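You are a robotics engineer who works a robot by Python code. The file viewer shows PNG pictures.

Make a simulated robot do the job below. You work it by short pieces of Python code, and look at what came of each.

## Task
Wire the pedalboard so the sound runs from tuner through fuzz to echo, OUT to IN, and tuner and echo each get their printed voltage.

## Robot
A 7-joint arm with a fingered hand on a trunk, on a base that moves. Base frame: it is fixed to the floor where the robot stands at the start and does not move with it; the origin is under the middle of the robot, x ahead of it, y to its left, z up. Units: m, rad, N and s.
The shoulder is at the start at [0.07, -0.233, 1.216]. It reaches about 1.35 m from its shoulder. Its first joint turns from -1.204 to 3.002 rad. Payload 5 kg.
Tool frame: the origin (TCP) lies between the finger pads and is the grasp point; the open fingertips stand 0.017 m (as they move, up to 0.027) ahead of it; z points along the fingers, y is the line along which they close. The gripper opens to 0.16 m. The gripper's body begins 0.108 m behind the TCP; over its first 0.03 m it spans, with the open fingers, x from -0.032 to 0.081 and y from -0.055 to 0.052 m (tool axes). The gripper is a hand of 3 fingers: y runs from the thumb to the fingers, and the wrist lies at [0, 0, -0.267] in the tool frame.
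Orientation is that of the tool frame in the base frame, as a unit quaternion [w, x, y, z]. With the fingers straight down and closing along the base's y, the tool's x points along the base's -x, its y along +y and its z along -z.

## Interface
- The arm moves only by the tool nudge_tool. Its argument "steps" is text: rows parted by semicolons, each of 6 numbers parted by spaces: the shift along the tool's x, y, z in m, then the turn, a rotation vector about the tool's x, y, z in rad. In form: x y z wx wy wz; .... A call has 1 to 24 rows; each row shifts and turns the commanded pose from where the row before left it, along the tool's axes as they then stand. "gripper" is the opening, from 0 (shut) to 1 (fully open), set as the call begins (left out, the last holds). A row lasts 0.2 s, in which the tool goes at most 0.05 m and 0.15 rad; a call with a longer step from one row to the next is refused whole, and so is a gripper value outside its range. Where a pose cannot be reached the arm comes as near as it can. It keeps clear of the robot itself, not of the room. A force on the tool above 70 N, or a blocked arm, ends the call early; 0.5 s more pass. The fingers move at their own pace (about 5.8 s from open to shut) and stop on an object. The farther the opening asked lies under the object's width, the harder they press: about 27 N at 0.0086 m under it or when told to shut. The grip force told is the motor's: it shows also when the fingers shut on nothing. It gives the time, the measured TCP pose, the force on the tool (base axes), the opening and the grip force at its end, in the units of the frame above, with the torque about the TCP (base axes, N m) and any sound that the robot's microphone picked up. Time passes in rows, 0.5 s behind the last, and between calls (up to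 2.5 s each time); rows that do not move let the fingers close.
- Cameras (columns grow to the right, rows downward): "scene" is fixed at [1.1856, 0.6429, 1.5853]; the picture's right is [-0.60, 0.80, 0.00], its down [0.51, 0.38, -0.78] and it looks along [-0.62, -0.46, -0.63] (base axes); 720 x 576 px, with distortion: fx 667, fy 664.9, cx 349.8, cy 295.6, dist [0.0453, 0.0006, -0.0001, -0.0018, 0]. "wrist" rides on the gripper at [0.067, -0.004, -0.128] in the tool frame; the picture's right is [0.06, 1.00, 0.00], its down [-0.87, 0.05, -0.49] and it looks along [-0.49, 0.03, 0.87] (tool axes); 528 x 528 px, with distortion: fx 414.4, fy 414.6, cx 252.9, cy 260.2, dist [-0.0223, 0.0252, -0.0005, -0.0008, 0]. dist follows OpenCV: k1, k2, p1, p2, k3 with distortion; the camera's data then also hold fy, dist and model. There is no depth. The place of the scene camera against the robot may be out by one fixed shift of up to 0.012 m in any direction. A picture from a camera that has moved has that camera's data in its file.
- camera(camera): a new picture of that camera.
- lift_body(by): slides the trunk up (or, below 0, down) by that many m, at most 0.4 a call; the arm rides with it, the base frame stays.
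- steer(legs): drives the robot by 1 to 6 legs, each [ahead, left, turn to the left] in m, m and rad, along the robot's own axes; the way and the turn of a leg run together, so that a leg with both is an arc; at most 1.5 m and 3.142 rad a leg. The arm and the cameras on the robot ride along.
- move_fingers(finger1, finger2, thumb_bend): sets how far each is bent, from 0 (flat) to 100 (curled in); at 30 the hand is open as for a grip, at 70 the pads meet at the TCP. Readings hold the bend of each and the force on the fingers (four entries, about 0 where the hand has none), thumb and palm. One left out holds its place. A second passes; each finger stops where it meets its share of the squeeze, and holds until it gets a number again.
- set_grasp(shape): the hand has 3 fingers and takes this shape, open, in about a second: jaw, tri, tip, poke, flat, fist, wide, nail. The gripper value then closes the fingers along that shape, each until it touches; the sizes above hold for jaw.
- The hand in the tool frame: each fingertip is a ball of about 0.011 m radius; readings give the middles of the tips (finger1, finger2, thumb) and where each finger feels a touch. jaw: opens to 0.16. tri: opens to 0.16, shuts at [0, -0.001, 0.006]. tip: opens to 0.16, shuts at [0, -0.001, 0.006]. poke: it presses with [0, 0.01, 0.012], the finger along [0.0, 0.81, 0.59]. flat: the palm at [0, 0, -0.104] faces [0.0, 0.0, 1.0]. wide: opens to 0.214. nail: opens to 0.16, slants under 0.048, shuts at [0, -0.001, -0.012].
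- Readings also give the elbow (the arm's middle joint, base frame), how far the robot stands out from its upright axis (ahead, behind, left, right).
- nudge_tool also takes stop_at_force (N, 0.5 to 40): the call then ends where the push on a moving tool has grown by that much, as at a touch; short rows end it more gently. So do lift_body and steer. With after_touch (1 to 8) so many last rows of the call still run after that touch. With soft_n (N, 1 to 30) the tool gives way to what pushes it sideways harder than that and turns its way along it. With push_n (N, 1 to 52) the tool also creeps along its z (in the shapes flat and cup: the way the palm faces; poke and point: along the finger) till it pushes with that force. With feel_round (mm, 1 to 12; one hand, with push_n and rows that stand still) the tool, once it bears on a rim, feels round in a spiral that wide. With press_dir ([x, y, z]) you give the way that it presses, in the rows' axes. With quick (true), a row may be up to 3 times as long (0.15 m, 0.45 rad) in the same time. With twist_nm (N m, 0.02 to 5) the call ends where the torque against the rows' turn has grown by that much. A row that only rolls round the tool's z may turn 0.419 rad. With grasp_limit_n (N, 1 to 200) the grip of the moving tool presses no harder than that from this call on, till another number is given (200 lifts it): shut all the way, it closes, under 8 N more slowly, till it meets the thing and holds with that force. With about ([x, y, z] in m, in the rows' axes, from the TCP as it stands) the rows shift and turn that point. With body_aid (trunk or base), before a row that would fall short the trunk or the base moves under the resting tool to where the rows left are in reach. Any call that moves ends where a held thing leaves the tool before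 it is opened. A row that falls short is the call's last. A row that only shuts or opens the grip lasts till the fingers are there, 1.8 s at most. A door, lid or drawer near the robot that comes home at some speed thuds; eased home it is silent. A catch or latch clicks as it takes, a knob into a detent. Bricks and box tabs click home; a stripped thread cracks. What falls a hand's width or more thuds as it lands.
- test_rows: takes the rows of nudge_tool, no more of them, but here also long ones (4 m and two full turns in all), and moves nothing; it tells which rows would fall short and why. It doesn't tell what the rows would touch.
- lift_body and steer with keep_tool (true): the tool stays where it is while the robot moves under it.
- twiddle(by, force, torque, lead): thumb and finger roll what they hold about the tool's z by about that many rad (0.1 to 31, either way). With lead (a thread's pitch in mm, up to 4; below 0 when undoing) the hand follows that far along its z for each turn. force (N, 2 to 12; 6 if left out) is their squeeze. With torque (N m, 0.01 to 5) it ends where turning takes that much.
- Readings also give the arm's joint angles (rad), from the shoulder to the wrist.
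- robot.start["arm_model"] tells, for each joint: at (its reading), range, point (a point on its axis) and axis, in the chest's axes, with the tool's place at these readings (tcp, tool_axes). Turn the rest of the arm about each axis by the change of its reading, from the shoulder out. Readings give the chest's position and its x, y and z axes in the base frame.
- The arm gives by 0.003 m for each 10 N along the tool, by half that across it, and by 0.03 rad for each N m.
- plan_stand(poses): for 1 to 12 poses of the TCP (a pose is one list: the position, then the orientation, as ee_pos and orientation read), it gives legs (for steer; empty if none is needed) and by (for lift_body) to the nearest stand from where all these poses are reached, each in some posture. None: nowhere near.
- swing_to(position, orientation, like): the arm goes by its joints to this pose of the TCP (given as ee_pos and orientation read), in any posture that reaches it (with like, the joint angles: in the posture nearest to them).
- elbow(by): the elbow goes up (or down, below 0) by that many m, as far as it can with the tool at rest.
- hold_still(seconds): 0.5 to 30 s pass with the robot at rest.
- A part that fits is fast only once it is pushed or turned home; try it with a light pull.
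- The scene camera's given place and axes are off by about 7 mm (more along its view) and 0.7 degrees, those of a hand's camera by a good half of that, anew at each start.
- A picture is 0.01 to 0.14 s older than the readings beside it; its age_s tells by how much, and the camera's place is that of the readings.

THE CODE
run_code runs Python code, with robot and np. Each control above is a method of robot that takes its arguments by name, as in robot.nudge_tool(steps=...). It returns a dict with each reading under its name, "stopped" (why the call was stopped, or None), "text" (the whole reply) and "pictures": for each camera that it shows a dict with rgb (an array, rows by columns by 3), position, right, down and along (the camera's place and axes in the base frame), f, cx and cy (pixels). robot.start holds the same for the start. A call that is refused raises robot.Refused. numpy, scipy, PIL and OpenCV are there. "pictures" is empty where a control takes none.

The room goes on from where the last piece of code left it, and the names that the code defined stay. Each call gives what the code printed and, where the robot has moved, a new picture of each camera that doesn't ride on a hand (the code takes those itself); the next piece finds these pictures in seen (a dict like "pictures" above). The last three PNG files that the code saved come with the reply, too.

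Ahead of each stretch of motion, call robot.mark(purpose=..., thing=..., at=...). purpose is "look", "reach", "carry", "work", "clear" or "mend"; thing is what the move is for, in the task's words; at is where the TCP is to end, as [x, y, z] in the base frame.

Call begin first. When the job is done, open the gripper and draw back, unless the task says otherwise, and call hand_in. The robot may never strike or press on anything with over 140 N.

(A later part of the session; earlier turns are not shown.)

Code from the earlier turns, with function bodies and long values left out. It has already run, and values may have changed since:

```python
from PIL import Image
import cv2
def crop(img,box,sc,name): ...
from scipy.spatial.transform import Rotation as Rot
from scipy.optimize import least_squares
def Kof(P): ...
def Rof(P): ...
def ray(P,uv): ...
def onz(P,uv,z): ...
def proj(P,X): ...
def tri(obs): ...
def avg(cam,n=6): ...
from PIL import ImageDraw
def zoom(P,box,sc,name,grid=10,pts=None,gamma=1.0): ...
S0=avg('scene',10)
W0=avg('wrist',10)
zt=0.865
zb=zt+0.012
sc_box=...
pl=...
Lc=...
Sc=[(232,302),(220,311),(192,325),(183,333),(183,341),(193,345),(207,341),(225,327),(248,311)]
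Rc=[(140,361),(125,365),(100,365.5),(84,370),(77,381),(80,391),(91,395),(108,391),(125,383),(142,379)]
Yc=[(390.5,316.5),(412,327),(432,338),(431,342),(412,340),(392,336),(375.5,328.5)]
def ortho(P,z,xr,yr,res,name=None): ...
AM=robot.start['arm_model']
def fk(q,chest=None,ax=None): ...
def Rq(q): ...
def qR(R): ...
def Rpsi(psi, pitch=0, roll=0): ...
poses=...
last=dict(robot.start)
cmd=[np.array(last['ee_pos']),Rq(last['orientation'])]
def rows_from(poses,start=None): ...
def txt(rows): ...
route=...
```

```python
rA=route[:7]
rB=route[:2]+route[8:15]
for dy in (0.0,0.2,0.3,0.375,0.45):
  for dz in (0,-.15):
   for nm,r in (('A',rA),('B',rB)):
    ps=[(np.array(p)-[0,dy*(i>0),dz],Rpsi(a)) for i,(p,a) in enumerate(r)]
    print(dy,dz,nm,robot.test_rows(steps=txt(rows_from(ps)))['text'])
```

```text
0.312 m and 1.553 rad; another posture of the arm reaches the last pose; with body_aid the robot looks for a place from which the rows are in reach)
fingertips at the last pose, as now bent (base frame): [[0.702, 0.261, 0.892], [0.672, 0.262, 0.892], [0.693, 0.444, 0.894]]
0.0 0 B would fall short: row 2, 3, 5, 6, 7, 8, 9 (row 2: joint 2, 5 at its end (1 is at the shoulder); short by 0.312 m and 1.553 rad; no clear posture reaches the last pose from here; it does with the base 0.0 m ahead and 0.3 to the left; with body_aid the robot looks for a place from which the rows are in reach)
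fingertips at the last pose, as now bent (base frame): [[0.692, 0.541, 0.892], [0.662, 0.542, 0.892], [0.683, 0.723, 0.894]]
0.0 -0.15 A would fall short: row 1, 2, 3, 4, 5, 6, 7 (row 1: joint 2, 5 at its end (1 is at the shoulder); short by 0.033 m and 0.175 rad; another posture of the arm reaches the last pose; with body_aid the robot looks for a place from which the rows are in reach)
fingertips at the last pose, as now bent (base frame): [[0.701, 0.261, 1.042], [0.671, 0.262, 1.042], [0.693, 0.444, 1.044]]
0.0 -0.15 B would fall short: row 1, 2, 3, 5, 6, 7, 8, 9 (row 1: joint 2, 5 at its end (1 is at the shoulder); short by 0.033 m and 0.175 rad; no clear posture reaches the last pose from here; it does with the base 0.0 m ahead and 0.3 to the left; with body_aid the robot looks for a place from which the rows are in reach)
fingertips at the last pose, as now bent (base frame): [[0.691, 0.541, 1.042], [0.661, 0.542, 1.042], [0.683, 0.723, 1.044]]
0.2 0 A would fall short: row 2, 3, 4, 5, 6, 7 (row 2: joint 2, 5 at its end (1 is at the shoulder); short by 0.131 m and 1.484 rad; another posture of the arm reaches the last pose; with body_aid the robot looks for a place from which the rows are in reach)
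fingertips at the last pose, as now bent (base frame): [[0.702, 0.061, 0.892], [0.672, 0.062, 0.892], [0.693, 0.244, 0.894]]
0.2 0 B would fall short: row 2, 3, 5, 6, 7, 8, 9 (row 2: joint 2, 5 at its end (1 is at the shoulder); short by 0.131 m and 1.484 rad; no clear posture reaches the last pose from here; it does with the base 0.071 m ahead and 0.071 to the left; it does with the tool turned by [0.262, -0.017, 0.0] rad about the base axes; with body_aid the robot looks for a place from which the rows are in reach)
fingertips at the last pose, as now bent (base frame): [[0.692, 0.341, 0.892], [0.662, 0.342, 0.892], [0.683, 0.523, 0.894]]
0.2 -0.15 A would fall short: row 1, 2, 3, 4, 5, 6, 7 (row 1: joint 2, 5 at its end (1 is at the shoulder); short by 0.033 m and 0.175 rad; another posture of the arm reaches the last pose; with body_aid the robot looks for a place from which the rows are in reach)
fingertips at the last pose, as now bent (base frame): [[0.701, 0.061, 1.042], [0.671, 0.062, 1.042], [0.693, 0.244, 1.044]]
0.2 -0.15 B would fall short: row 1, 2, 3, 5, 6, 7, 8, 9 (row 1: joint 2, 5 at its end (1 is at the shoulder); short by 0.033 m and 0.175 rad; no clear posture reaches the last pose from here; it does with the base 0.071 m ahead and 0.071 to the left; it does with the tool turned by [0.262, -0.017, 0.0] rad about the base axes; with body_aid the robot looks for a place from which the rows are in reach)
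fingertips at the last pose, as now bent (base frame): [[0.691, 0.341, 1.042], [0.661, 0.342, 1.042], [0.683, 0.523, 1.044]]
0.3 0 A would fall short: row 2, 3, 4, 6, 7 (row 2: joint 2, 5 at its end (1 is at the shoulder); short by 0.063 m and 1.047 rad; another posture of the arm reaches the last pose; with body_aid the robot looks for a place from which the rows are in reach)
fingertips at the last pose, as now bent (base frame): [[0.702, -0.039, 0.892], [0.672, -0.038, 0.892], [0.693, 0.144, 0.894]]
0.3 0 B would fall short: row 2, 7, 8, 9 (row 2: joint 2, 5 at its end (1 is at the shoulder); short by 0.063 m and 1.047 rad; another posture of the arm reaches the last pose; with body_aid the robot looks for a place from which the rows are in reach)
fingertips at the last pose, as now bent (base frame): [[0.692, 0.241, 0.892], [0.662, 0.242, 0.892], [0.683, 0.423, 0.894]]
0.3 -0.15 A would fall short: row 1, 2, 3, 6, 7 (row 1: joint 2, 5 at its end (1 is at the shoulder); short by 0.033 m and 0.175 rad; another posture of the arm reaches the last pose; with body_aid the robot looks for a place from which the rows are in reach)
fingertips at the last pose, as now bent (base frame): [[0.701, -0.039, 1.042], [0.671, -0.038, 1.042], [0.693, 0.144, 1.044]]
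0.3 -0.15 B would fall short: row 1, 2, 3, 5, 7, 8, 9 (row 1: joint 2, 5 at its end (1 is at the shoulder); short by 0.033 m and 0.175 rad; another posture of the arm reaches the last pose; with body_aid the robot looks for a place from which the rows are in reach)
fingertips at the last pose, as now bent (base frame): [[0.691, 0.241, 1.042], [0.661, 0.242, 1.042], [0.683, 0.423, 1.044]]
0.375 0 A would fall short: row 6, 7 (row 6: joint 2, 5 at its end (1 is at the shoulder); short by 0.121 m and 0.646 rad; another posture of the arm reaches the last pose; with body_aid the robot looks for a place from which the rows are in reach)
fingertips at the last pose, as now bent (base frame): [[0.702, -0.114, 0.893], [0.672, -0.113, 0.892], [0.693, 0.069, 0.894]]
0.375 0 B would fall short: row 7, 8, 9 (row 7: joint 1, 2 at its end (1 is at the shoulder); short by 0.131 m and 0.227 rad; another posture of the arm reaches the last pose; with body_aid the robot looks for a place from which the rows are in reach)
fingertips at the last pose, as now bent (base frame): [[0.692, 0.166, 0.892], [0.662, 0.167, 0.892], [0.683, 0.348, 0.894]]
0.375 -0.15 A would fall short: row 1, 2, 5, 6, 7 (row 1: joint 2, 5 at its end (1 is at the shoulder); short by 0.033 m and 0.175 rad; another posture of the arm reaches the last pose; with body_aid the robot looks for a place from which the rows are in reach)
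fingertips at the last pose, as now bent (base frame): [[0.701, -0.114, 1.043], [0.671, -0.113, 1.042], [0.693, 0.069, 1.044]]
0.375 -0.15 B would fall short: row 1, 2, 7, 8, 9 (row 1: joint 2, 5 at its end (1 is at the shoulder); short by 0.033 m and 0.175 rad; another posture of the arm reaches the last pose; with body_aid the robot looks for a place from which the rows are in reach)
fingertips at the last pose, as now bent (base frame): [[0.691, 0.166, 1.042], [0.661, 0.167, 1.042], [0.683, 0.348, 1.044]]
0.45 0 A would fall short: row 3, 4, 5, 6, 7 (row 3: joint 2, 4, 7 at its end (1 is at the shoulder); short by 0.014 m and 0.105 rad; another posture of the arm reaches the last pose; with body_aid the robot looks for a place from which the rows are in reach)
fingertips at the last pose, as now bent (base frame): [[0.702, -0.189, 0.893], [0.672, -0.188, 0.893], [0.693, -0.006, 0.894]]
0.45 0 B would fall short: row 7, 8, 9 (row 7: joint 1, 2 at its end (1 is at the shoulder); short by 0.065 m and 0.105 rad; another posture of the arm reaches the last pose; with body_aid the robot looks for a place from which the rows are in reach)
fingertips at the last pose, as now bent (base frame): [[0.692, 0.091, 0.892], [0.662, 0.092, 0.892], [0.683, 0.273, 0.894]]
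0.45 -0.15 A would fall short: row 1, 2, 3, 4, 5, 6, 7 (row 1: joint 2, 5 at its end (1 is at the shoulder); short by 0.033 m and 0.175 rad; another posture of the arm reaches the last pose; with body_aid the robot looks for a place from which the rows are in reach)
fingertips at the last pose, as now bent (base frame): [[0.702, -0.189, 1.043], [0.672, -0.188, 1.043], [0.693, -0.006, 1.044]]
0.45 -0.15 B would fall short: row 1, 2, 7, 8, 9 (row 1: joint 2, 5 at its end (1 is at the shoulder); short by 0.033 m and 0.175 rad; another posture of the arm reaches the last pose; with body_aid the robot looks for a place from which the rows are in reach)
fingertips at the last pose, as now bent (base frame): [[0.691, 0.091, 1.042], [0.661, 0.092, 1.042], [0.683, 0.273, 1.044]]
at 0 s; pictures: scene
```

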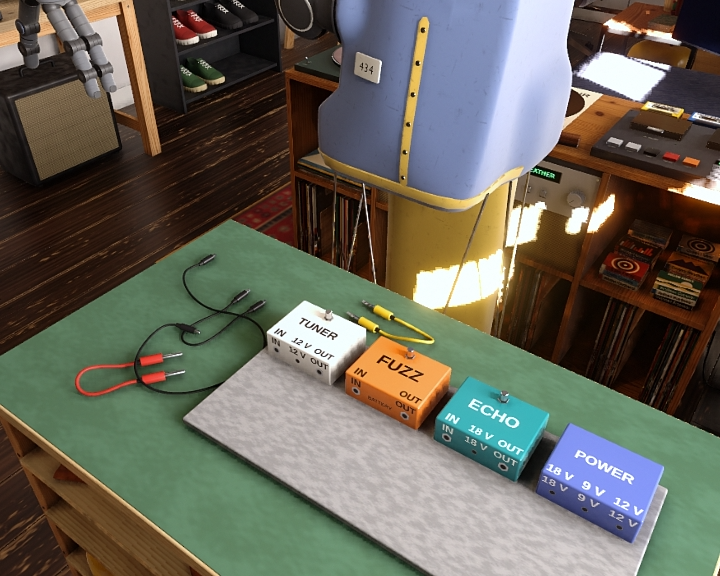

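```python
lo,hi=np.array(AM['range']).T
AX=[np.array(a)/np.linalg.norm(a) for a in AM['axis']];PT=[np.array(p) for p in AM['point']];AT=np.array(AM['at'])
def rod(a,t):
    K=np.array([[0,-a[2],a[1]],[a[2],0,-a[0]],[-a[1],a[0],0]]);return np.eye(3)+np.sin(t)*K+(1-np.cos(t))*K@K
C0=np.array(robot.start['chest axes']).T
c0=np.array(robot.start['ee_pos'])-C0@np.array(AM['tcp'])
def fkj(q):
    R=C0.copy();t=c0.copy();P=[];A=[]
    for i in range(7):
        P.append(R@PT[i]+t);A.append(R@AX[i]);Ri=rod(AX[i],q[i]-AT[i]);t=R@(PT[i]-Ri@PT[i])+t;R=R@Ri
    p=R@np.array(AM['tcp'])+t;A=np.array(A);P=np.array(P)
    return p,R@np.array(AM['tool_axes']).T,np.vstack([np.cross(A,p-P).T,A.T]),P
def ik(p,R,q0,it=60,center=.25):
    q=np.array(q0,float);mid=(lo+hi)/2
    for k in range(it):
        pp,RR,J,P=fkj(q);e=np.r_[p-pp,Rot.from_matrix(R@RR.T).as_rotvec()]
        Ji=J.T@np.linalg.inv(J@J.T+1e-4*np.eye(6))
        g=np.exp(-(q-lo)/.25)-np.exp(-(hi-q)/.25);g=np.clip(g,-1,1)
        dq=Ji@e+(center if k<it-5 else 0)*(np.eye(7)-Ji@J)@g
        q+=dq*min(1,.4/np.abs(dq).max())
    return q,np.linalg.norm(e),np.minimum(q-lo,hi-q).min(),P[3]
rng=np.random.default_rng(0)
for p,a in [([.69,.35-.375,.9],178),([.69,.63-.375,.9],178),([.48,.19-.375,.88],265),([.55,-.155-.375,.88],177)]:
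    sols=[]
    for k in range(25):
        q,e,m,el=ik(np.array(p),Rpsi(a),lo+(hi-lo)*rng.random(7))
        if e<1e-3 and m>-.1 and not any(np.abs(q-s).max()<.3 for s in sols): sols.append(q);print(p,a,q,round(m,2),el)
```

```text
[0.69, -0.025000000000000022, 0.9] 178 [ 1.7903  0.432  -1.7385  1.9535 -1.4268  0.1569 -1.5907] 0.04 [ 0.6057 -0.4407  1.3139]
[0.69, -0.025000000000000022, 0.9] 178 [ 2.0673  0.3414 -2.112   1.9852 -1.0583  0.2877 -1.5165] 0.41 [ 0.5754 -0.3968  1.4458]
[0.69, 0.255, 0.9] 178 [ 2.0229 -0.1282 -2.0237  1.6106 -1.0395  0.4284 -1.3555] 0.27 [ 0.5957 -0.1338  1.4322]
[0.48, -0.185, 0.88] 265 [ 2.1111  0.6873 -2.1396  2.5395 -1.1211  0.0713 -2.8756] -0.03 [ 0.4914 -0.571   1.4219]
[0.48, -0.185, 0.88] 265 [-0.9226  2.5184  0.8556  2.5386 -0.9877  0.0668 -2.8791] -0.03 [ 0.4831 -0.5439  1.4712]
[0.55, -0.53, 0.88] 177 [ 2.1653  1.3952 -2.1564  2.1802 -1.5159  0.0815 -2.3317] -0.05 [ 0.21   -0.7867  1.2607]
[0.55, -0.53, 0.88] 177 [-0.3801  2.1315  0.0457  2.2076 -0.9593  0.1995 -2.2662] 0.31 [ 0.2378 -0.714   1.4702]
[0.55, -0.53, 0.88] 177 [ 2.2048 -0.1188  2.1951  2.2135  0.7933  0.2247 -1.9279] 0.28 [ 0.5567 -0.2031  1.5202]
at 0 s; pictures: none, as the robot has not moved
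```

```python
import time
work=[([.48,.19,.88],265),([.50,.19,1.03],265),([.72,.3,1.03],178),([.69,.2,.9],178),([.68,.63,.9],178),([.78,.63,1.0],178),([.55,-.155,.88],177),([.79,-.04,.88],142),([.70,-.05,.88],101),([.85,.35,1.0],150)]
def margins(bx,by,h,dz,q0):
    Rz=rod([0,0,1],-h);out=[]
    for p,a in work:
        q,e,m,el=ik(Rz@(np.array(p)-[bx,by,dz]),Rz@Rpsi(a),q0,it=25);out.append(m if e<2e-3 else -9)
    return np.array(out)
t=time.time();res=[]
qa=[-.5,2.3,.6,2.1,-1.0,.3,-2.0];qb=[2.07,.34,-2.1,1.98,-1.06,.29,-1.8]
for by in (0.1,.2,.3,.4):
  for h in (0,.3,.6,.9):
    for dz in (-.15,0,.15):
      for nm,q0 in(('a',qa),('b',qb)):
        if (nm=='a' and h==0) or (nm=='b' and h>.4): continue
        m=margins(0,by,h,dz,q0);res.append((m.min(),nm,by,h,dz,m))
for nm in 'ab':
    for r in sorted([r for r in res if r[1]==nm],key=lambda r:-r[0])[:7]: print(r[1:5],r[5].round(2))
print(time.time()-t)
```

```text
('a', 0.1, 0.9, 0.15) [-0.11 -0.21  0.32  0.23 -0.18 -0.12 -0.24 -0.11 -0.15  0.29]
('a', 0.4, 0.6, 0.15) [-0.13 -0.23  0.24  0.24 -0.08  0.   -0.26 -0.09 -0.16  0.35]
('a', 0.3, 0.6, 0.15) [-0.14 -0.24  0.28  0.24 -0.26 -0.18 -0.24 -0.02 -0.11  0.22]
('a', 0.2, 0.9, 0.15) [-0.18 -0.3   0.23  0.18 -0.02  0.05 -0.23 -0.18 -0.22  0.42]
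('a', 0.3, 0.9, 0.15) [-0.23 -0.39  0.17 -0.15  0.1   0.18 -0.25 -0.21 -0.25  0.48]
('a', 0.2, 0.6, 0.15) [-0.09 -0.18  0.18  0.23 -0.42 -0.37 -0.2   0.49  0.29  0.09]
('a', 0.4, 0.3, 0) [-0.18 -0.12  0.16  0.28 -0.37 -0.37 -0.44  0.46  0.43  0.04]
('b', 0.1, 0.3, 0.15) [0.16 0.1  0.4  0.39 0.13 0.08 0.09 0.31 0.29 0.36]
('b', 0.3, 0, 0.15) [0.11 0.05 0.41 0.39 0.14 0.1  0.22 0.34 0.31 0.38]
('b', 0.3, 0, 0) [0.01 0.07 0.39 0.38 0.15 0.1  0.06 0.26 0.23 0.37]
('b', 0.1, 0.3, 0) [ 0.07  0.11  0.38  0.37  0.13  0.06 -0.02  0.23  0.21  0.34]
('b', 0.4, 0, 0.15) [-0.02  0.01  0.37  0.36  0.3   0.28  0.18  0.31  0.28  0.37]
('b', 0.2, 0.3, 0.15) [ 0.05 -0.03  0.37  0.35  0.31  0.3   0.13  0.27  0.24  0.35]
('b', 0.4, 0, 0) [-0.03  0.02  0.35  0.32  0.32  0.28 -0.07  0.21  0.17  0.34]
2.914802074432373
at 0 s; pictures: none, as the robot has not moved
```

```python
def show(r):
    global last
    last=r
    R=Rq(r['orientation']);psi=np.degrees(np.arctan2(-R[1,0],-R[0,0]))
    print('t',r['time_s'],'pos',r['ee_pos'],'psi %.1f'%psi,'z',R[:,2].round(3),'F',r['wrist_force'],'T',r['torque'],'gap',r['finger_gap'],'gf',r['gripper_force'],'stopped',r['stopped'])
    print('   tips',r.get('fingertips'),'ff',r.get('finger forces'),'bend',r.get('bend'))
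    known=set(robot.start)|{'text','pictures'}
    ex={k:v for k,v in r.items() if k not in known}
    if ex: print('   ',ex)
robot.mark(purpose='reach',thing='yellow patch lead',at=[0.587,-0.033,1.276])
r=robot.steer(legs=[[0,0.34,0]]);print(r['text']);last=r
W1=avg('wrist');W1['r']=r
Image.fromarray(W1['rgb']).resize((1056,1056),Image.BICUBIC).save('a.png')
r=robot.lift_body(by=0.1);show(r)
r=robot.set_grasp(shape='tip');print(r['text']);last=r
W2=avg('wrist');W2['r']=r
Image.fromarray(W2['rgb']).resize((1056,1056),Image.BICUBIC).save('b.png')
```

```text
time_s: 2.9
ee_pos: [0.5869, -0.0324, 1.1742]
orientation: [-0.001, 0.002, 1.0, -0.001]
wrist_force: [-0.3, -0.1, -1.2]
torque: [0.02, -0.01, 0.01]
finger_gap: 0.1602
gripper_force: 0.0
shape: jaw
bend: [30.0, 30.0, 30.0]
finger forces: [0.0, 0.0, 0.0, 0.0, 0.1, 0.0]
fingertips: [[0.0146, 0.0903, 0.0059], [-0.015, 0.09, 0.0057], [0.0006, -0.0911, 0.0051]]
joint angles: [-0.208, 2.419, 0.431, 2.143, -1.108, 0.714, 1.035]
elbow: [0.1915, -0.254, 1.6291]
trunk travel left (down, up): [-0.606, 0.334]
robot x, y, heading: [0.0009, 0.3393, -0.008]
stands out: [0.653, 0.28, 0.281, 0.687]
chest position: [0.0134, 0.3448, 1.2166]
chest axes: [[0.9999, -0.0033, -0.0112], [0.0033, 1.0, -0.0035], [0.0112, 0.0034, 0.9999]]
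t 4.7 pos [0.588, -0.0323, 1.2736] psi -0.2 z [-0.002 -0.002 -1.   ] F [-0.5, 0.6, 0.3] T [-0.05, 0.02, 0.03] gap 0.1602 gf 0.0 stopped None
   tips [[0.0146, 0.0903, 0.0059], [-0.015, 0.09, 0.0057], [0.0006, -0.0911, 0.0051]] ff [0.0, 0.1, 0.0, 0.0, 0.0, 0.1] bend [30.0, 30.0, 30.0]
time_s: 5.5
ee_pos: [0.5865, -0.0303, 1.2754]
orientation: [-0.001, 0.002, 1.0, -0.001]
wrist_force: [0.4, 0.3, 0.5]
torque: [0.04, -0.01, -0.01]
finger_gap: 0.1602
gripper_force: 0.0
shape: tip
bend: [30.0, 30.0, 30.0]
finger forces: [0.1, 0.0, 0.0, 0.1, 0.1, 0.0]
fingertips: [[0.0146, 0.0903, 0.0059], [-0.015, 0.09, 0.0057], [0.0006, -0.0911, 0.0051]]
joint angles: [-0.208, 2.419, 0.431, 2.147, -1.107, 0.714, 1.038]
elbow: [0.195, -0.254, 1.7304]
trunk travel left (down, up): [-0.706, 0.234]
robot x, y, heading: [0.0009, 0.3391, -0.008]
stands out: [0.653, 0.28, 0.281, 0.686]
chest position: [0.0143, 0.3447, 1.3154]
chest axes: [[0.9999, -0.0033, -0.011], [0.0032, 1.0, -0.0038], [0.011, 0.0038, 0.9999]]
at 6 s; pictures: scene, a.png, b.png
```

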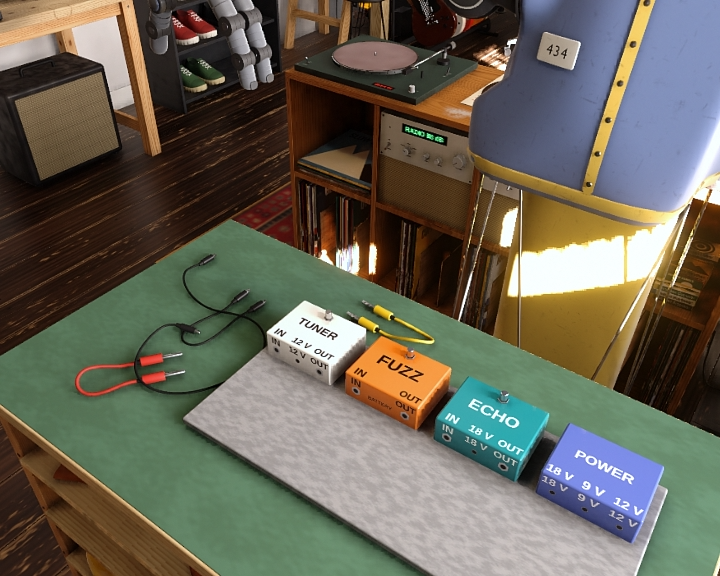

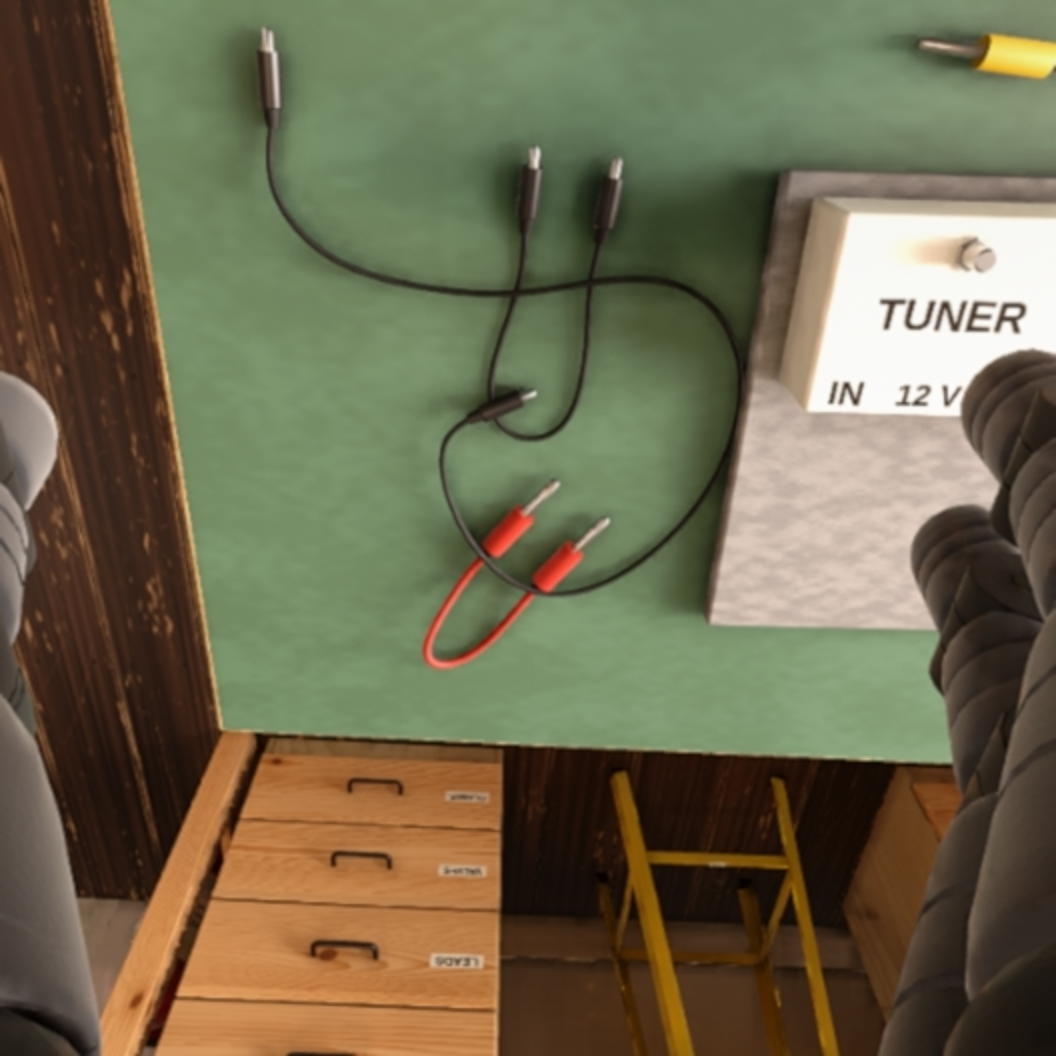

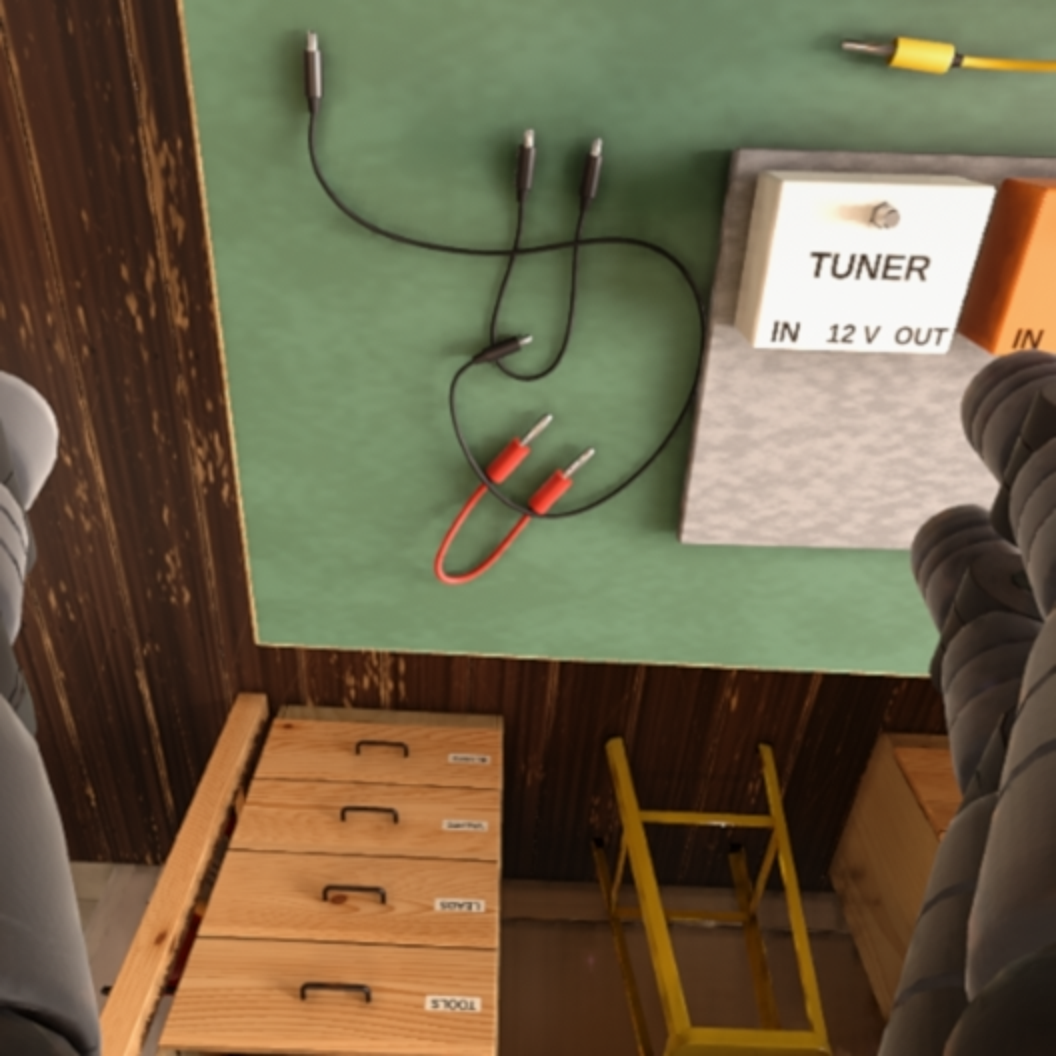

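```python
BASE=np.array([0,0.339,0.1])
q,e,m,el=ik(np.array([.66,.15,1.12])-BASE,Rpsi(180),qb);print(q,e,m,el+BASE)
robot.mark(purpose='reach',thing='yellow patch lead',at=[.66,.15,1.12])
try:
    r=robot.swing_to(position=[.66,.15,1.12],orientation=qR(Rpsi(180)),like=[float(v) for v in q]);print(r['text']);last=r
    cmd=[np.array([.66,.15,1.12]),Rpsi(180)]
    W3=avg('wrist');W3['r']=r
    Image.fromarray(W3['rgb']).resize((1056,1056),Image.BICUBIC).save('a.png')
except robot.Refused as ex: print(ex)
```

```text
[ 2.3152  0.6368 -2.1719  2.1259 -1.1652  0.4323 -1.7433] 6.899986402593205e-16 0.30089586479539876 [ 0.4515 -0.2092  1.6084]
it found no way there; nothing moved
at 6 s; pictures: scene
```

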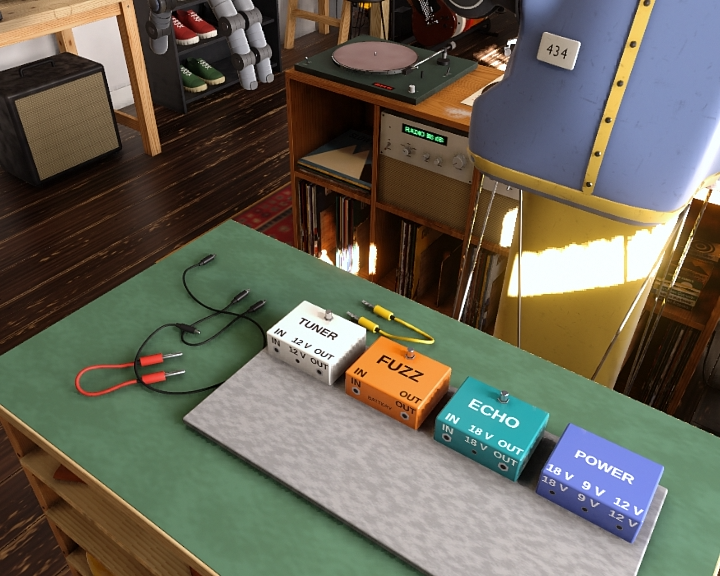

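```python
qc=np.array(last['joint angles'])
def swingdev(q0,q1):
    ps=np.array([fkj(q0+(q1-q0)*s)[0] for s in np.linspace(0,1,21)]);a,b=ps[0],ps[-1];d=b-a
    s=np.clip((ps-a)@d/(d@d+1e-9),0,1);dev=np.linalg.norm(ps-a-s[:,None]*d,axis=1).max()
    return round(dev,3),round(min(a[2],b[2])-ps[:,2].min(),3),(ps[10]+BASE).round(2)
print(swingdev(qc,q))
for p in ([.66,.15,1.12],[.66,.05,1.12],[.6,-.05,1.15],[.7,-.05,1.15],[.6,-.15,1.1],[.7,-.15,1.1],[.55,-.155,1.0],[.5,.19,1.05],[.75,.1,1.1],[.75,.0,1.05]):
    for a in (180,):
        for cen in (.25,):
            q1,e,m,el=ik(np.array(p)-BASE,Rpsi(a),qb,center=cen);print(p,a,q1.round(2),round(m,2),swingdev(qc,q1))
```

```text
(np.float64(0.173), np.float64(0.031), array([ 0.59, -0.05,  1.1 ]))
[0.66, 0.15, 1.12] 180 [ 2.32  0.64 -2.17  2.13 -1.17  0.43 -1.74] 0.3 (np.float64(0.173), np.float64(0.031), array([ 0.59, -0.05,  1.1 ]))
[0.66, 0.05, 1.12] 180 [ 2.35  0.8  -2.23  2.12 -1.25  0.41 -1.93] 0.22 (np.float64(0.197), np.float64(0.049), array([ 0.57, -0.1 ,  1.09]))
[0.6, -0.05, 1.15] 180 [ 2.52  1.   -2.31  2.2  -1.39  0.44 -2.09] 0.08 (np.float64(0.201), np.float64(0.063), array([ 0.53, -0.15,  1.11]))
[0.7, -0.05, 1.15] 180 [ 2.42  0.88 -2.32  1.96 -1.34  0.45 -2.2 ] 0.13 (np.float64(0.22), np.float64(0.085), array([ 0.58, -0.16,  1.09]))
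[0.6, -0.15, 1.1] 180 [ 2.47  1.19 -2.33  2.12 -1.5   0.31 -2.32] -0.03 (np.float64(0.188), np.float64(0.054), array([ 0.51, -0.23,  1.1 ]))
[0.7, -0.15, 1.1] 180 [ 2.37  1.02 -2.34  1.89 -1.39  0.34 -2.4 ] 0.07 (np.float64(0.215), np.float64(0.076), array([ 0.56, -0.23,  1.08]))
[0.55, -0.155, 1.0] 180 [ 2.26  1.33 -2.23  2.23 -1.48  0.13 -2.29] -0.02 (np.float64(0.205), np.float64(0.017), array([ 0.47, -0.25,  1.08]))
[0.5, 0.19, 1.05] 180 [ 2.25  0.62 -2.09  2.49 -1.09  0.25 -1.35] 0.02 (np.float64(0.16), np.float64(0.002), array([0.54, 0.02, 1.09]))
[0.75, 0.1, 1.1] 180 [ 2.24  0.64 -2.22  1.91 -1.19  0.42 -1.96] 0.27 (np.float64(0.204), np.float64(0.056), array([ 0.62, -0.1 ,  1.07]))
[0.75, 0.0, 1.05] 180 [ 2.18  0.8  -2.24  1.89 -1.24  0.33 -2.13] 0.23 (np.float64(0.23), np.float64(0.054), array([ 0.6 , -0.16,  1.05]))
at 6 s; pictures: none, as the robot has not moved
```

```python
for p,a in (([.66,.18,1.06],180),([.62,.19,1.06],180),([.58,.19,1.06],190),([.53,.19,1.06],200)):
    q1,e,m,el=ik(np.array(p)-BASE,Rpsi(a),qb);print(p,swingdev(qc,q1))
    robot.mark(purpose='reach',thing='yellow patch lead',at=p)
    try:
        r=robot.swing_to(position=p,orientation=qR(Rpsi(a)),like=[float(v) for v in q1]);print(r['text']);last=r
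        cmd=[np.array(p),Rpsi(a)]
        W3=avg('wrist');W3['r']=r
        Image.fromarray(W3['rgb']).resize((1056,1056),Image.BICUBIC).save('a.png')
        break
    except robot.Refused as ex: print(ex)
```

```text
[0.66, 0.18, 1.06] (np.float64(0.182), np.float64(0.016), array([ 0.6 , -0.04,  1.07]))
it found no way there; nothing moved
[0.62, 0.19, 1.06] (np.float64(0.174), np.float64(0.01), array([ 0.59, -0.02,  1.08]))
it found no way there; nothing moved
[0.58, 0.19, 1.06] (np.float64(0.168), np.float64(0.006), array([ 0.57, -0.01,  1.09]))
it found no way there; nothing moved
[0.53, 0.19, 1.06] (np.float64(0.162), np.float64(0.003), array([0.55, 0.01, 1.09]))
it found no way there; nothing moved
at 6 s; pictures: scene
```

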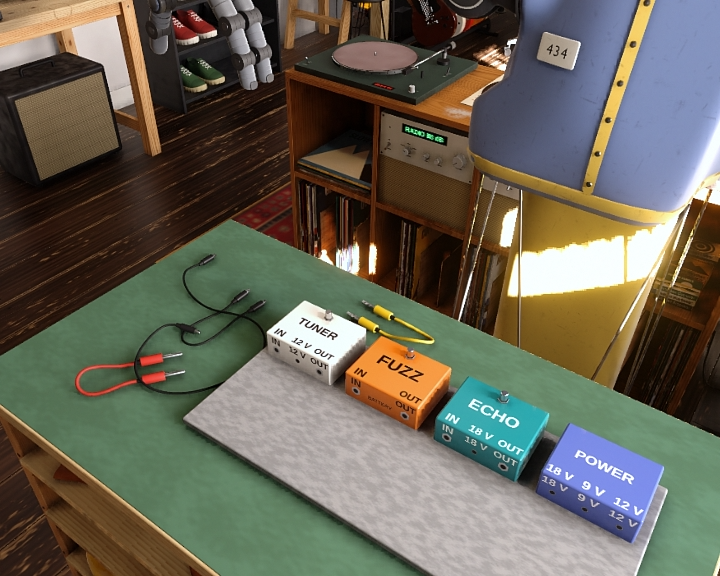

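```python
def swingdev2(q0,q1):
    F=[fkj(q0+(q1-q0)*s) for s in np.linspace(0,1,21)];ps=np.array([f[0] for f in F]);a,b=ps[0],ps[-1]
    return round(float(np.linalg.norm(ps-a-np.linspace(0,1,21)[:,None]*(b-a),axis=1).max()),3),round(float(min(a[2],b[2])-ps[:,2].min()),3),round(float(max(np.degrees(np.arccos(np.clip(-f[1][2,2],-1,1))) for f in F)))
def selfmotion(p,R,q0,step=.06,n=80):
    out=[]
    q0,e,m,el=ik(p,R,q0)
    for sg in (1,-1):
        q=q0.copy();prev=None
        for k in range(n):
            nv=np.linalg.svd(fkj(q)[2])[2][-1]
            nv=nv*sg if prev is None else nv*np.sign(nv@prev)
            prev=nv;q,e,m,el=ik(p,R,q+step*nv,it=3,center=0)
            if m<0: break
            out.append((q.copy(),m,el))
    return out
for p in ([.66,.15,1.12],[.6,.19,1.06],[.55,.1,1.12],[.5,.19,1.06],[.55,.0,1.15],[.6,.3,1.1]):
    L=selfmotion(np.array(p)-BASE,Rpsi(180),qb)
    L=sorted([(swingdev2(qc,x[0]),x[0].round(2),round(x[1],2)) for x in L],key=lambda t:t[0][0]);print(p,L[0] if L else None)
L=selfmotion(np.array(last['ee_pos'])-BASE,Rpsi(0),qc)
for x in L[::3]: print(x[0].round(2),round(x[1],2),x[2]+BASE)
```

```text
[0.66, 0.15, 1.12] ((0.185, 0.04, 54), array([ 2.56,  0.43, -2.56,  2.15, -0.75,  0.51, -1.66]), np.float64(0.01))
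[0.6, 0.19, 1.06] ((0.179, 0.016, 52), array([ 2.47,  0.42, -2.48,  2.28, -0.74,  0.35, -1.51]), np.float64(0.09))
[0.55, 0.1, 1.12] ((0.168, 0.025, 48), array([ 2.65,  0.62, -2.53,  2.39, -0.87,  0.44, -1.64]), np.float64(0.03))
[0.5, 0.19, 1.06] ((0.163, 0.006, 49), array([ 2.48,  0.48, -2.37,  2.49, -0.8 ,  0.28, -1.35]), np.float64(0.02))
[0.55, 0.0, 1.15] ((0.18, 0.047, 41), array([ 2.72,  0.87, -2.53,  2.35, -1.14,  0.48, -1.9 ]), np.float64(0.03))
[0.6, 0.3, 1.1] ((0.18, 0.01, 60), array([ 2.53,  0.21, -2.41,  2.21, -0.61,  0.47, -1.32]), np.float64(0.15))
[-0.24  2.37  0.53  2.15 -1.2   0.72  1.04] 0.19 [ 0.223  -0.277   1.7025]
[-0.3   2.31  0.65  2.15 -1.31  0.69  1.03] 0.15 [ 0.2389 -0.2995  1.6739]
[-0.38  2.26  0.76  2.14 -1.41  0.67  1.02] 0.06 [ 0.2555 -0.3178  1.6455]
[-0.19  2.44  0.43  2.16 -1.09  0.74  1.06] 0.12 [ 0.2081 -0.2503  1.7306]
[-0.15  2.52  0.33  2.17 -0.97  0.76  1.09] 0.05 [ 0.1951 -0.2195  1.7574]
at 6 s; pictures: none, as the robot has not moved
```

```python
pT=np.array([.66,.15,1.12]);qT,_,_,_=ik(pT-BASE,Rpsi(180),qb)
qm0=(qc+qT)/2
def cost(q):
    p,R,J,P=fkj(q)
    return np.r_[(p+BASE-[.61,0.02,1.2])*6,Rot.from_matrix(Rpsi(90)@R.T).as_rotvec()*.8,(q-qm0)*[.5,.7,.5,.1,.1,.1,.1]]
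qm=least_squares(cost,qm0,bounds=(lo+.1,hi-.1)).x
pm,Rm,_,Pm=fkj(qm);print(qm0,qm,pm+BASE,Rm,Pm[3]+BASE,swingdev2(qc,qm),swingdev2(qm,qT))
```

```text
[ 1.0536  1.5279 -0.8704  2.1365 -1.1361  0.5732 -0.3527] [ 1.3632  1.3744 -0.8439  2.328  -1.3661  0.3263 -0.4937] [0.6026 0.0134 1.1861] [[ 0.077  -0.9474  0.3105]
 [-0.8808  0.0813  0.4667]
 [-0.4673 -0.3094 -0.8281]] [ 0.2309 -0.4456  1.3019] (0.174, 0.007, 34) (0.092, 0.003, 34)
at 6 s; pictures: none, as the robot has not moved
```

```python
def cost(q):
    out=[]
    for a,b in((qc,q),(q,qT)):
        pa,pb=fkj(a)[0],fkj(b)[0];out.append((fkj((a+b)/2)[0]-(pa+pb)/2)*8)
    p,R,J,P=fkj(q)
    return np.r_[np.concatenate(out),(p+BASE-[.61,0.02,1.19])*4,Rot.from_matrix(Rpsi(90)@R.T).as_rotvec()*.6,(q-qm0)*.1]
qm=least_squares(cost,qm0,bounds=(lo+.1,hi-.1)).x
pm,Rm,_,Pm=fkj(qm);print(qm,pm+BASE,Pm[3]+BASE,swingdev2(qc,qm),swingdev2(qm,qT))
robot.mark(purpose='reach',thing='yellow patch lead',at=[float(v) for v in pT])
done=False
for p,lk in (([.66,.15,1.12],[2.5,.47,-2.48,2.15,-.83,.5,-1.67]),([.55,.1,1.12],[2.6,.65,-2.48,2.39,-.92,.44,-1.65])):
    try:
        r=robot.swing_to(position=p,orientation=qR(Rpsi(180)),like=lk);print(r['text']);last=r;done=True;cmd=[np.array(p),Rpsi(180)];break
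    except robot.Refused as ex: print(ex)
if not done:
    try:
        r=robot.swing_to(position=[float(v) for v in pm+BASE],orientation=qR(Rm),like=[float(v) for v in qm]);show(r);print(r['joint angles'])
        r=robot.swing_to(position=[float(v) for v in pT],orientation=qR(Rpsi(180)),like=[float(v) for v in qT]);print(r['text']);last=r;cmd=[pT.copy(),Rpsi(180)]
    except robot.Refused as ex: print(ex)
W3=avg('wrist');W3['r']=last
Image.fromarray(W3['rgb']).resize((1056,1056),Image.BICUBIC).save('a.png')
```

```text
[-0.1763  2.0719  0.497   2.4133 -0.9354  0.4241 -0.3037] [0.5612 0.0347 1.2022] [ 0.1742 -0.3842  1.5809] (0.012, 0.0, 22) (0.112, 0.028, 47)
it found no way there; nothing moved
it found no way there; nothing moved
t 9.1 pos [0.5607, 0.0334, 1.2015] psi 92.1 z [ 0.236  0.297 -0.925] F [0.7, 0.1, -0.8] T [0.0, 0.03, 0.0] gap 0.1602 gf 0.1 stopped None
   tips [[0.0146, 0.0903, 0.0059], [-0.015, 0.09, 0.0057], [0.0006, -0.0911, 0.0051]] ff [0.1, 0.1, 0.1, 0.0, 0.1, 0.0] bend [30.0, 30.0, 30.0]
[-0.169, 2.072, 0.454, 2.396, -0.918, 0.41, -0.339]
it found no way there; nothing moved
at 9 s; pictures: scene, a.png
```

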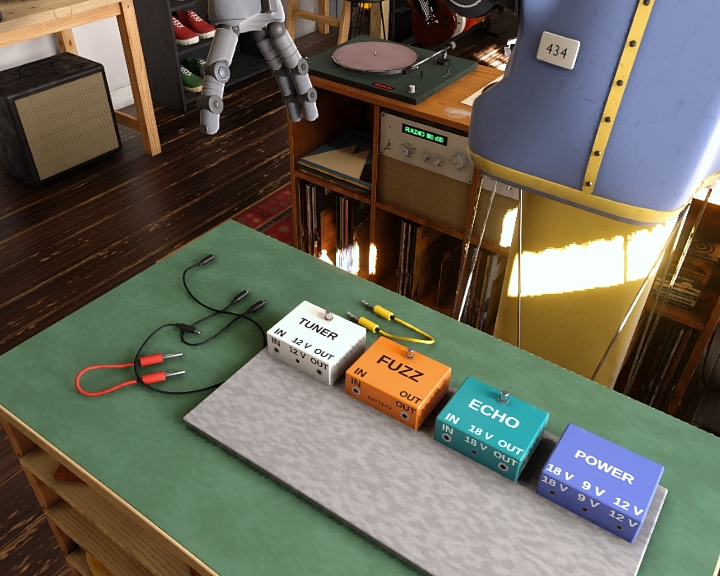

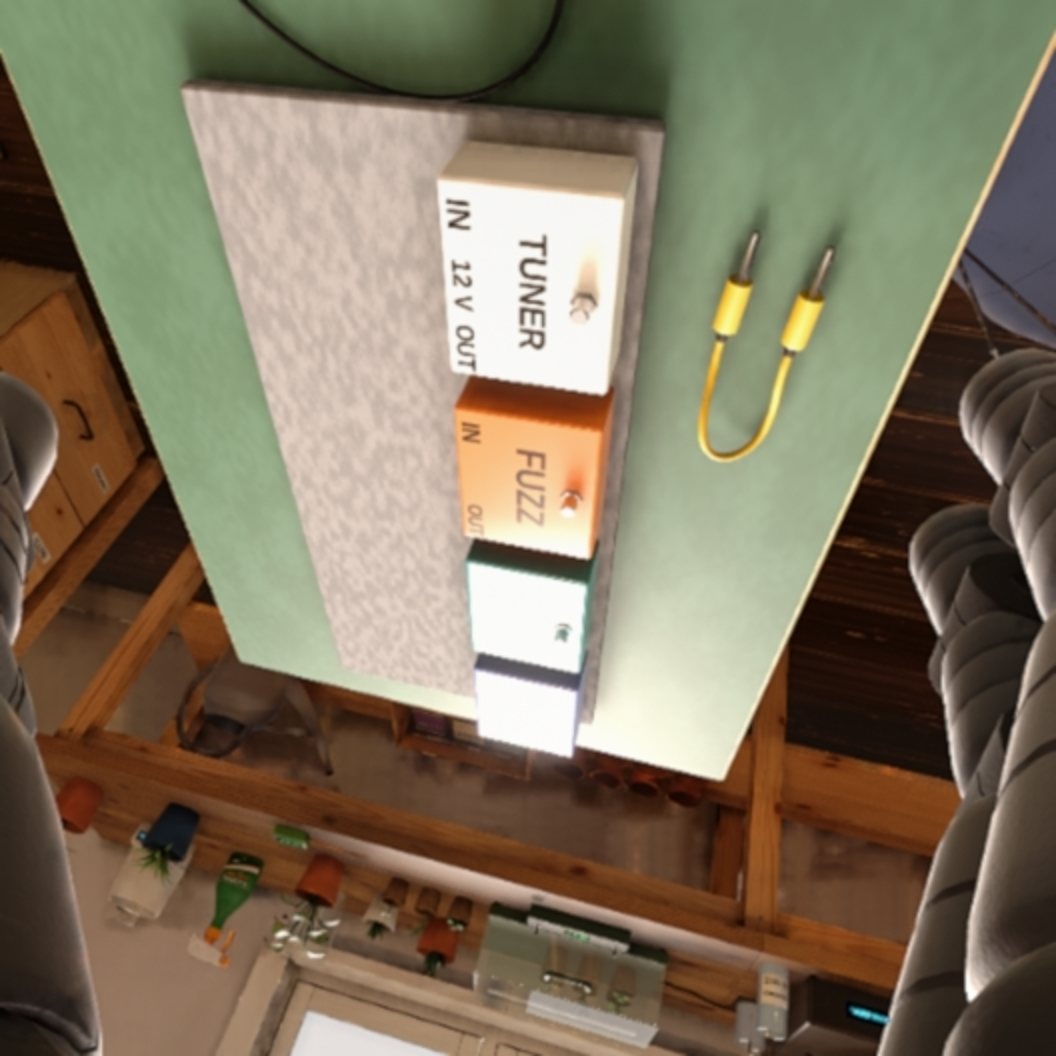

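```python
qc=np.array(last['joint angles']);print(fkj(qc)[0]+BASE,last['ee_pos'],last['chest position'],last['chest axes'])
qm0=(qc+qT)/2
def cost(q):
    out=[]
    for a,b in((qc,q),(q,qT)):
        pa,pb=fkj(a)[0],fkj(b)[0];out.append((fkj((a+b)/2)[0]-(pa+pb)/2)*8)
    p,R,J,P=fkj(q)
    return np.r_[np.concatenate(out),(p+BASE-[.61,0.06,1.17])*4,Rot.from_matrix(Rpsi(135)@R.T).as_rotvec()*.6,(q-qm0)*[2,2,2,.1,.1,.1,.1]]
qm=least_squares(cost,qm0,bounds=(lo+.15,hi-.15)).x
pm,Rm,_,Pm=fkj(qm);print(qm,pm+BASE,Pm[3]+BASE,swingdev2(qc,qm),swingdev2(qm,qT))
```

```text
[0.5705 0.025  1.1959] [0.5607, 0.0334, 1.2015] [0.0139, 0.3429, 1.3169] [[0.9999, -0.0032, -0.0105], [0.0032, 1.0, -0.0031], [0.0105, 0.003, 0.9999]]
[ 1.1962  1.4063 -0.8144  2.3633 -1.3069  0.4992 -1.2383] [0.5321 0.0412 1.1291] [ 0.2117 -0.4498  1.2862] (0.089, 0.0, 36) (0.09, 0.016, 36)
at 9 s; pictures: none, as the robot has not moved
```

```python
robot.mark(purpose='reach',thing='yellow patch lead',at=[float(v) for v in pT])
try:
    r=robot.swing_to(position=[float(v) for v in pm+BASE],orientation=qR(Rm),like=[float(v) for v in qm]);show(r);print(r['joint angles'])
    r=robot.swing_to(position=[float(v) for v in pT],orientation=qR(Rpsi(180)),like=[float(v) for v in qT]);print(r['text']);last=r;cmd=[pT.copy(),Rpsi(180)]
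except robot.Refused as ex: print(ex)
W4=avg('wrist');W4['r']=last
Image.fromarray(W4['rgb']).resize((1056,1056),Image.BICUBIC).save('a.png')
```

```text
t 15.9 pos [0.5317, 0.0416, 1.1287] psi 139.8 z [ 0.068  0.563 -0.823] F [-0.6, 0.3, 0.0] T [0.03, -0.03, 0.01] gap 0.1602 gf 0.0 stopped None
   tips [[0.0146, 0.0903, 0.0059], [-0.015, 0.09, 0.0057], [0.0006, -0.0911, 0.0051]] ff [0.0, 0.0, 0.1, 0.0, 0.1, 0.0] bend [30.0, 30.0, 30.0]
[1.208, 1.415, -0.853, 2.34, -1.297, 0.485, -1.279]
time_s: 21.4
ee_pos: [0.6595, 0.1489, 1.1197]
orientation: [0.0, 1.0, -0.001, 0.001]
wrist_force: [0.0, 0.3, -0.3]
torque: [0.01, 0.0, 0.01]
finger_gap: 0.1602
gripper_force: 0.0
shape: tip
bend: [30.0, 30.0, 30.0]
finger forces: [0.0, 0.0, 0.1, 0.0, 0.0, 0.1]
fingertips: [[0.0146, 0.0903, 0.0059], [-0.015, 0.09, 0.0057], [0.0006, -0.0911, 0.0051]]
joint angles: [2.279, 0.672, -2.136, 2.117, -1.203, 0.401, -1.775]
elbow: [0.4302, -0.2203, 1.5985]
trunk travel left (down, up): [-0.706, 0.234]
robot x, y, heading: [0.0009, 0.3391, -0.008]
stands out: [0.749, 0.28, 0.281, 0.647]
chest position: [0.0163, 0.3459, 1.3164]
chest axes: [[0.9999, -0.0033, -0.0123], [0.0032, 1.0, -0.0044], [0.0124, 0.0044, 0.9999]]
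at 21 s; pictures: scene, a.png
```

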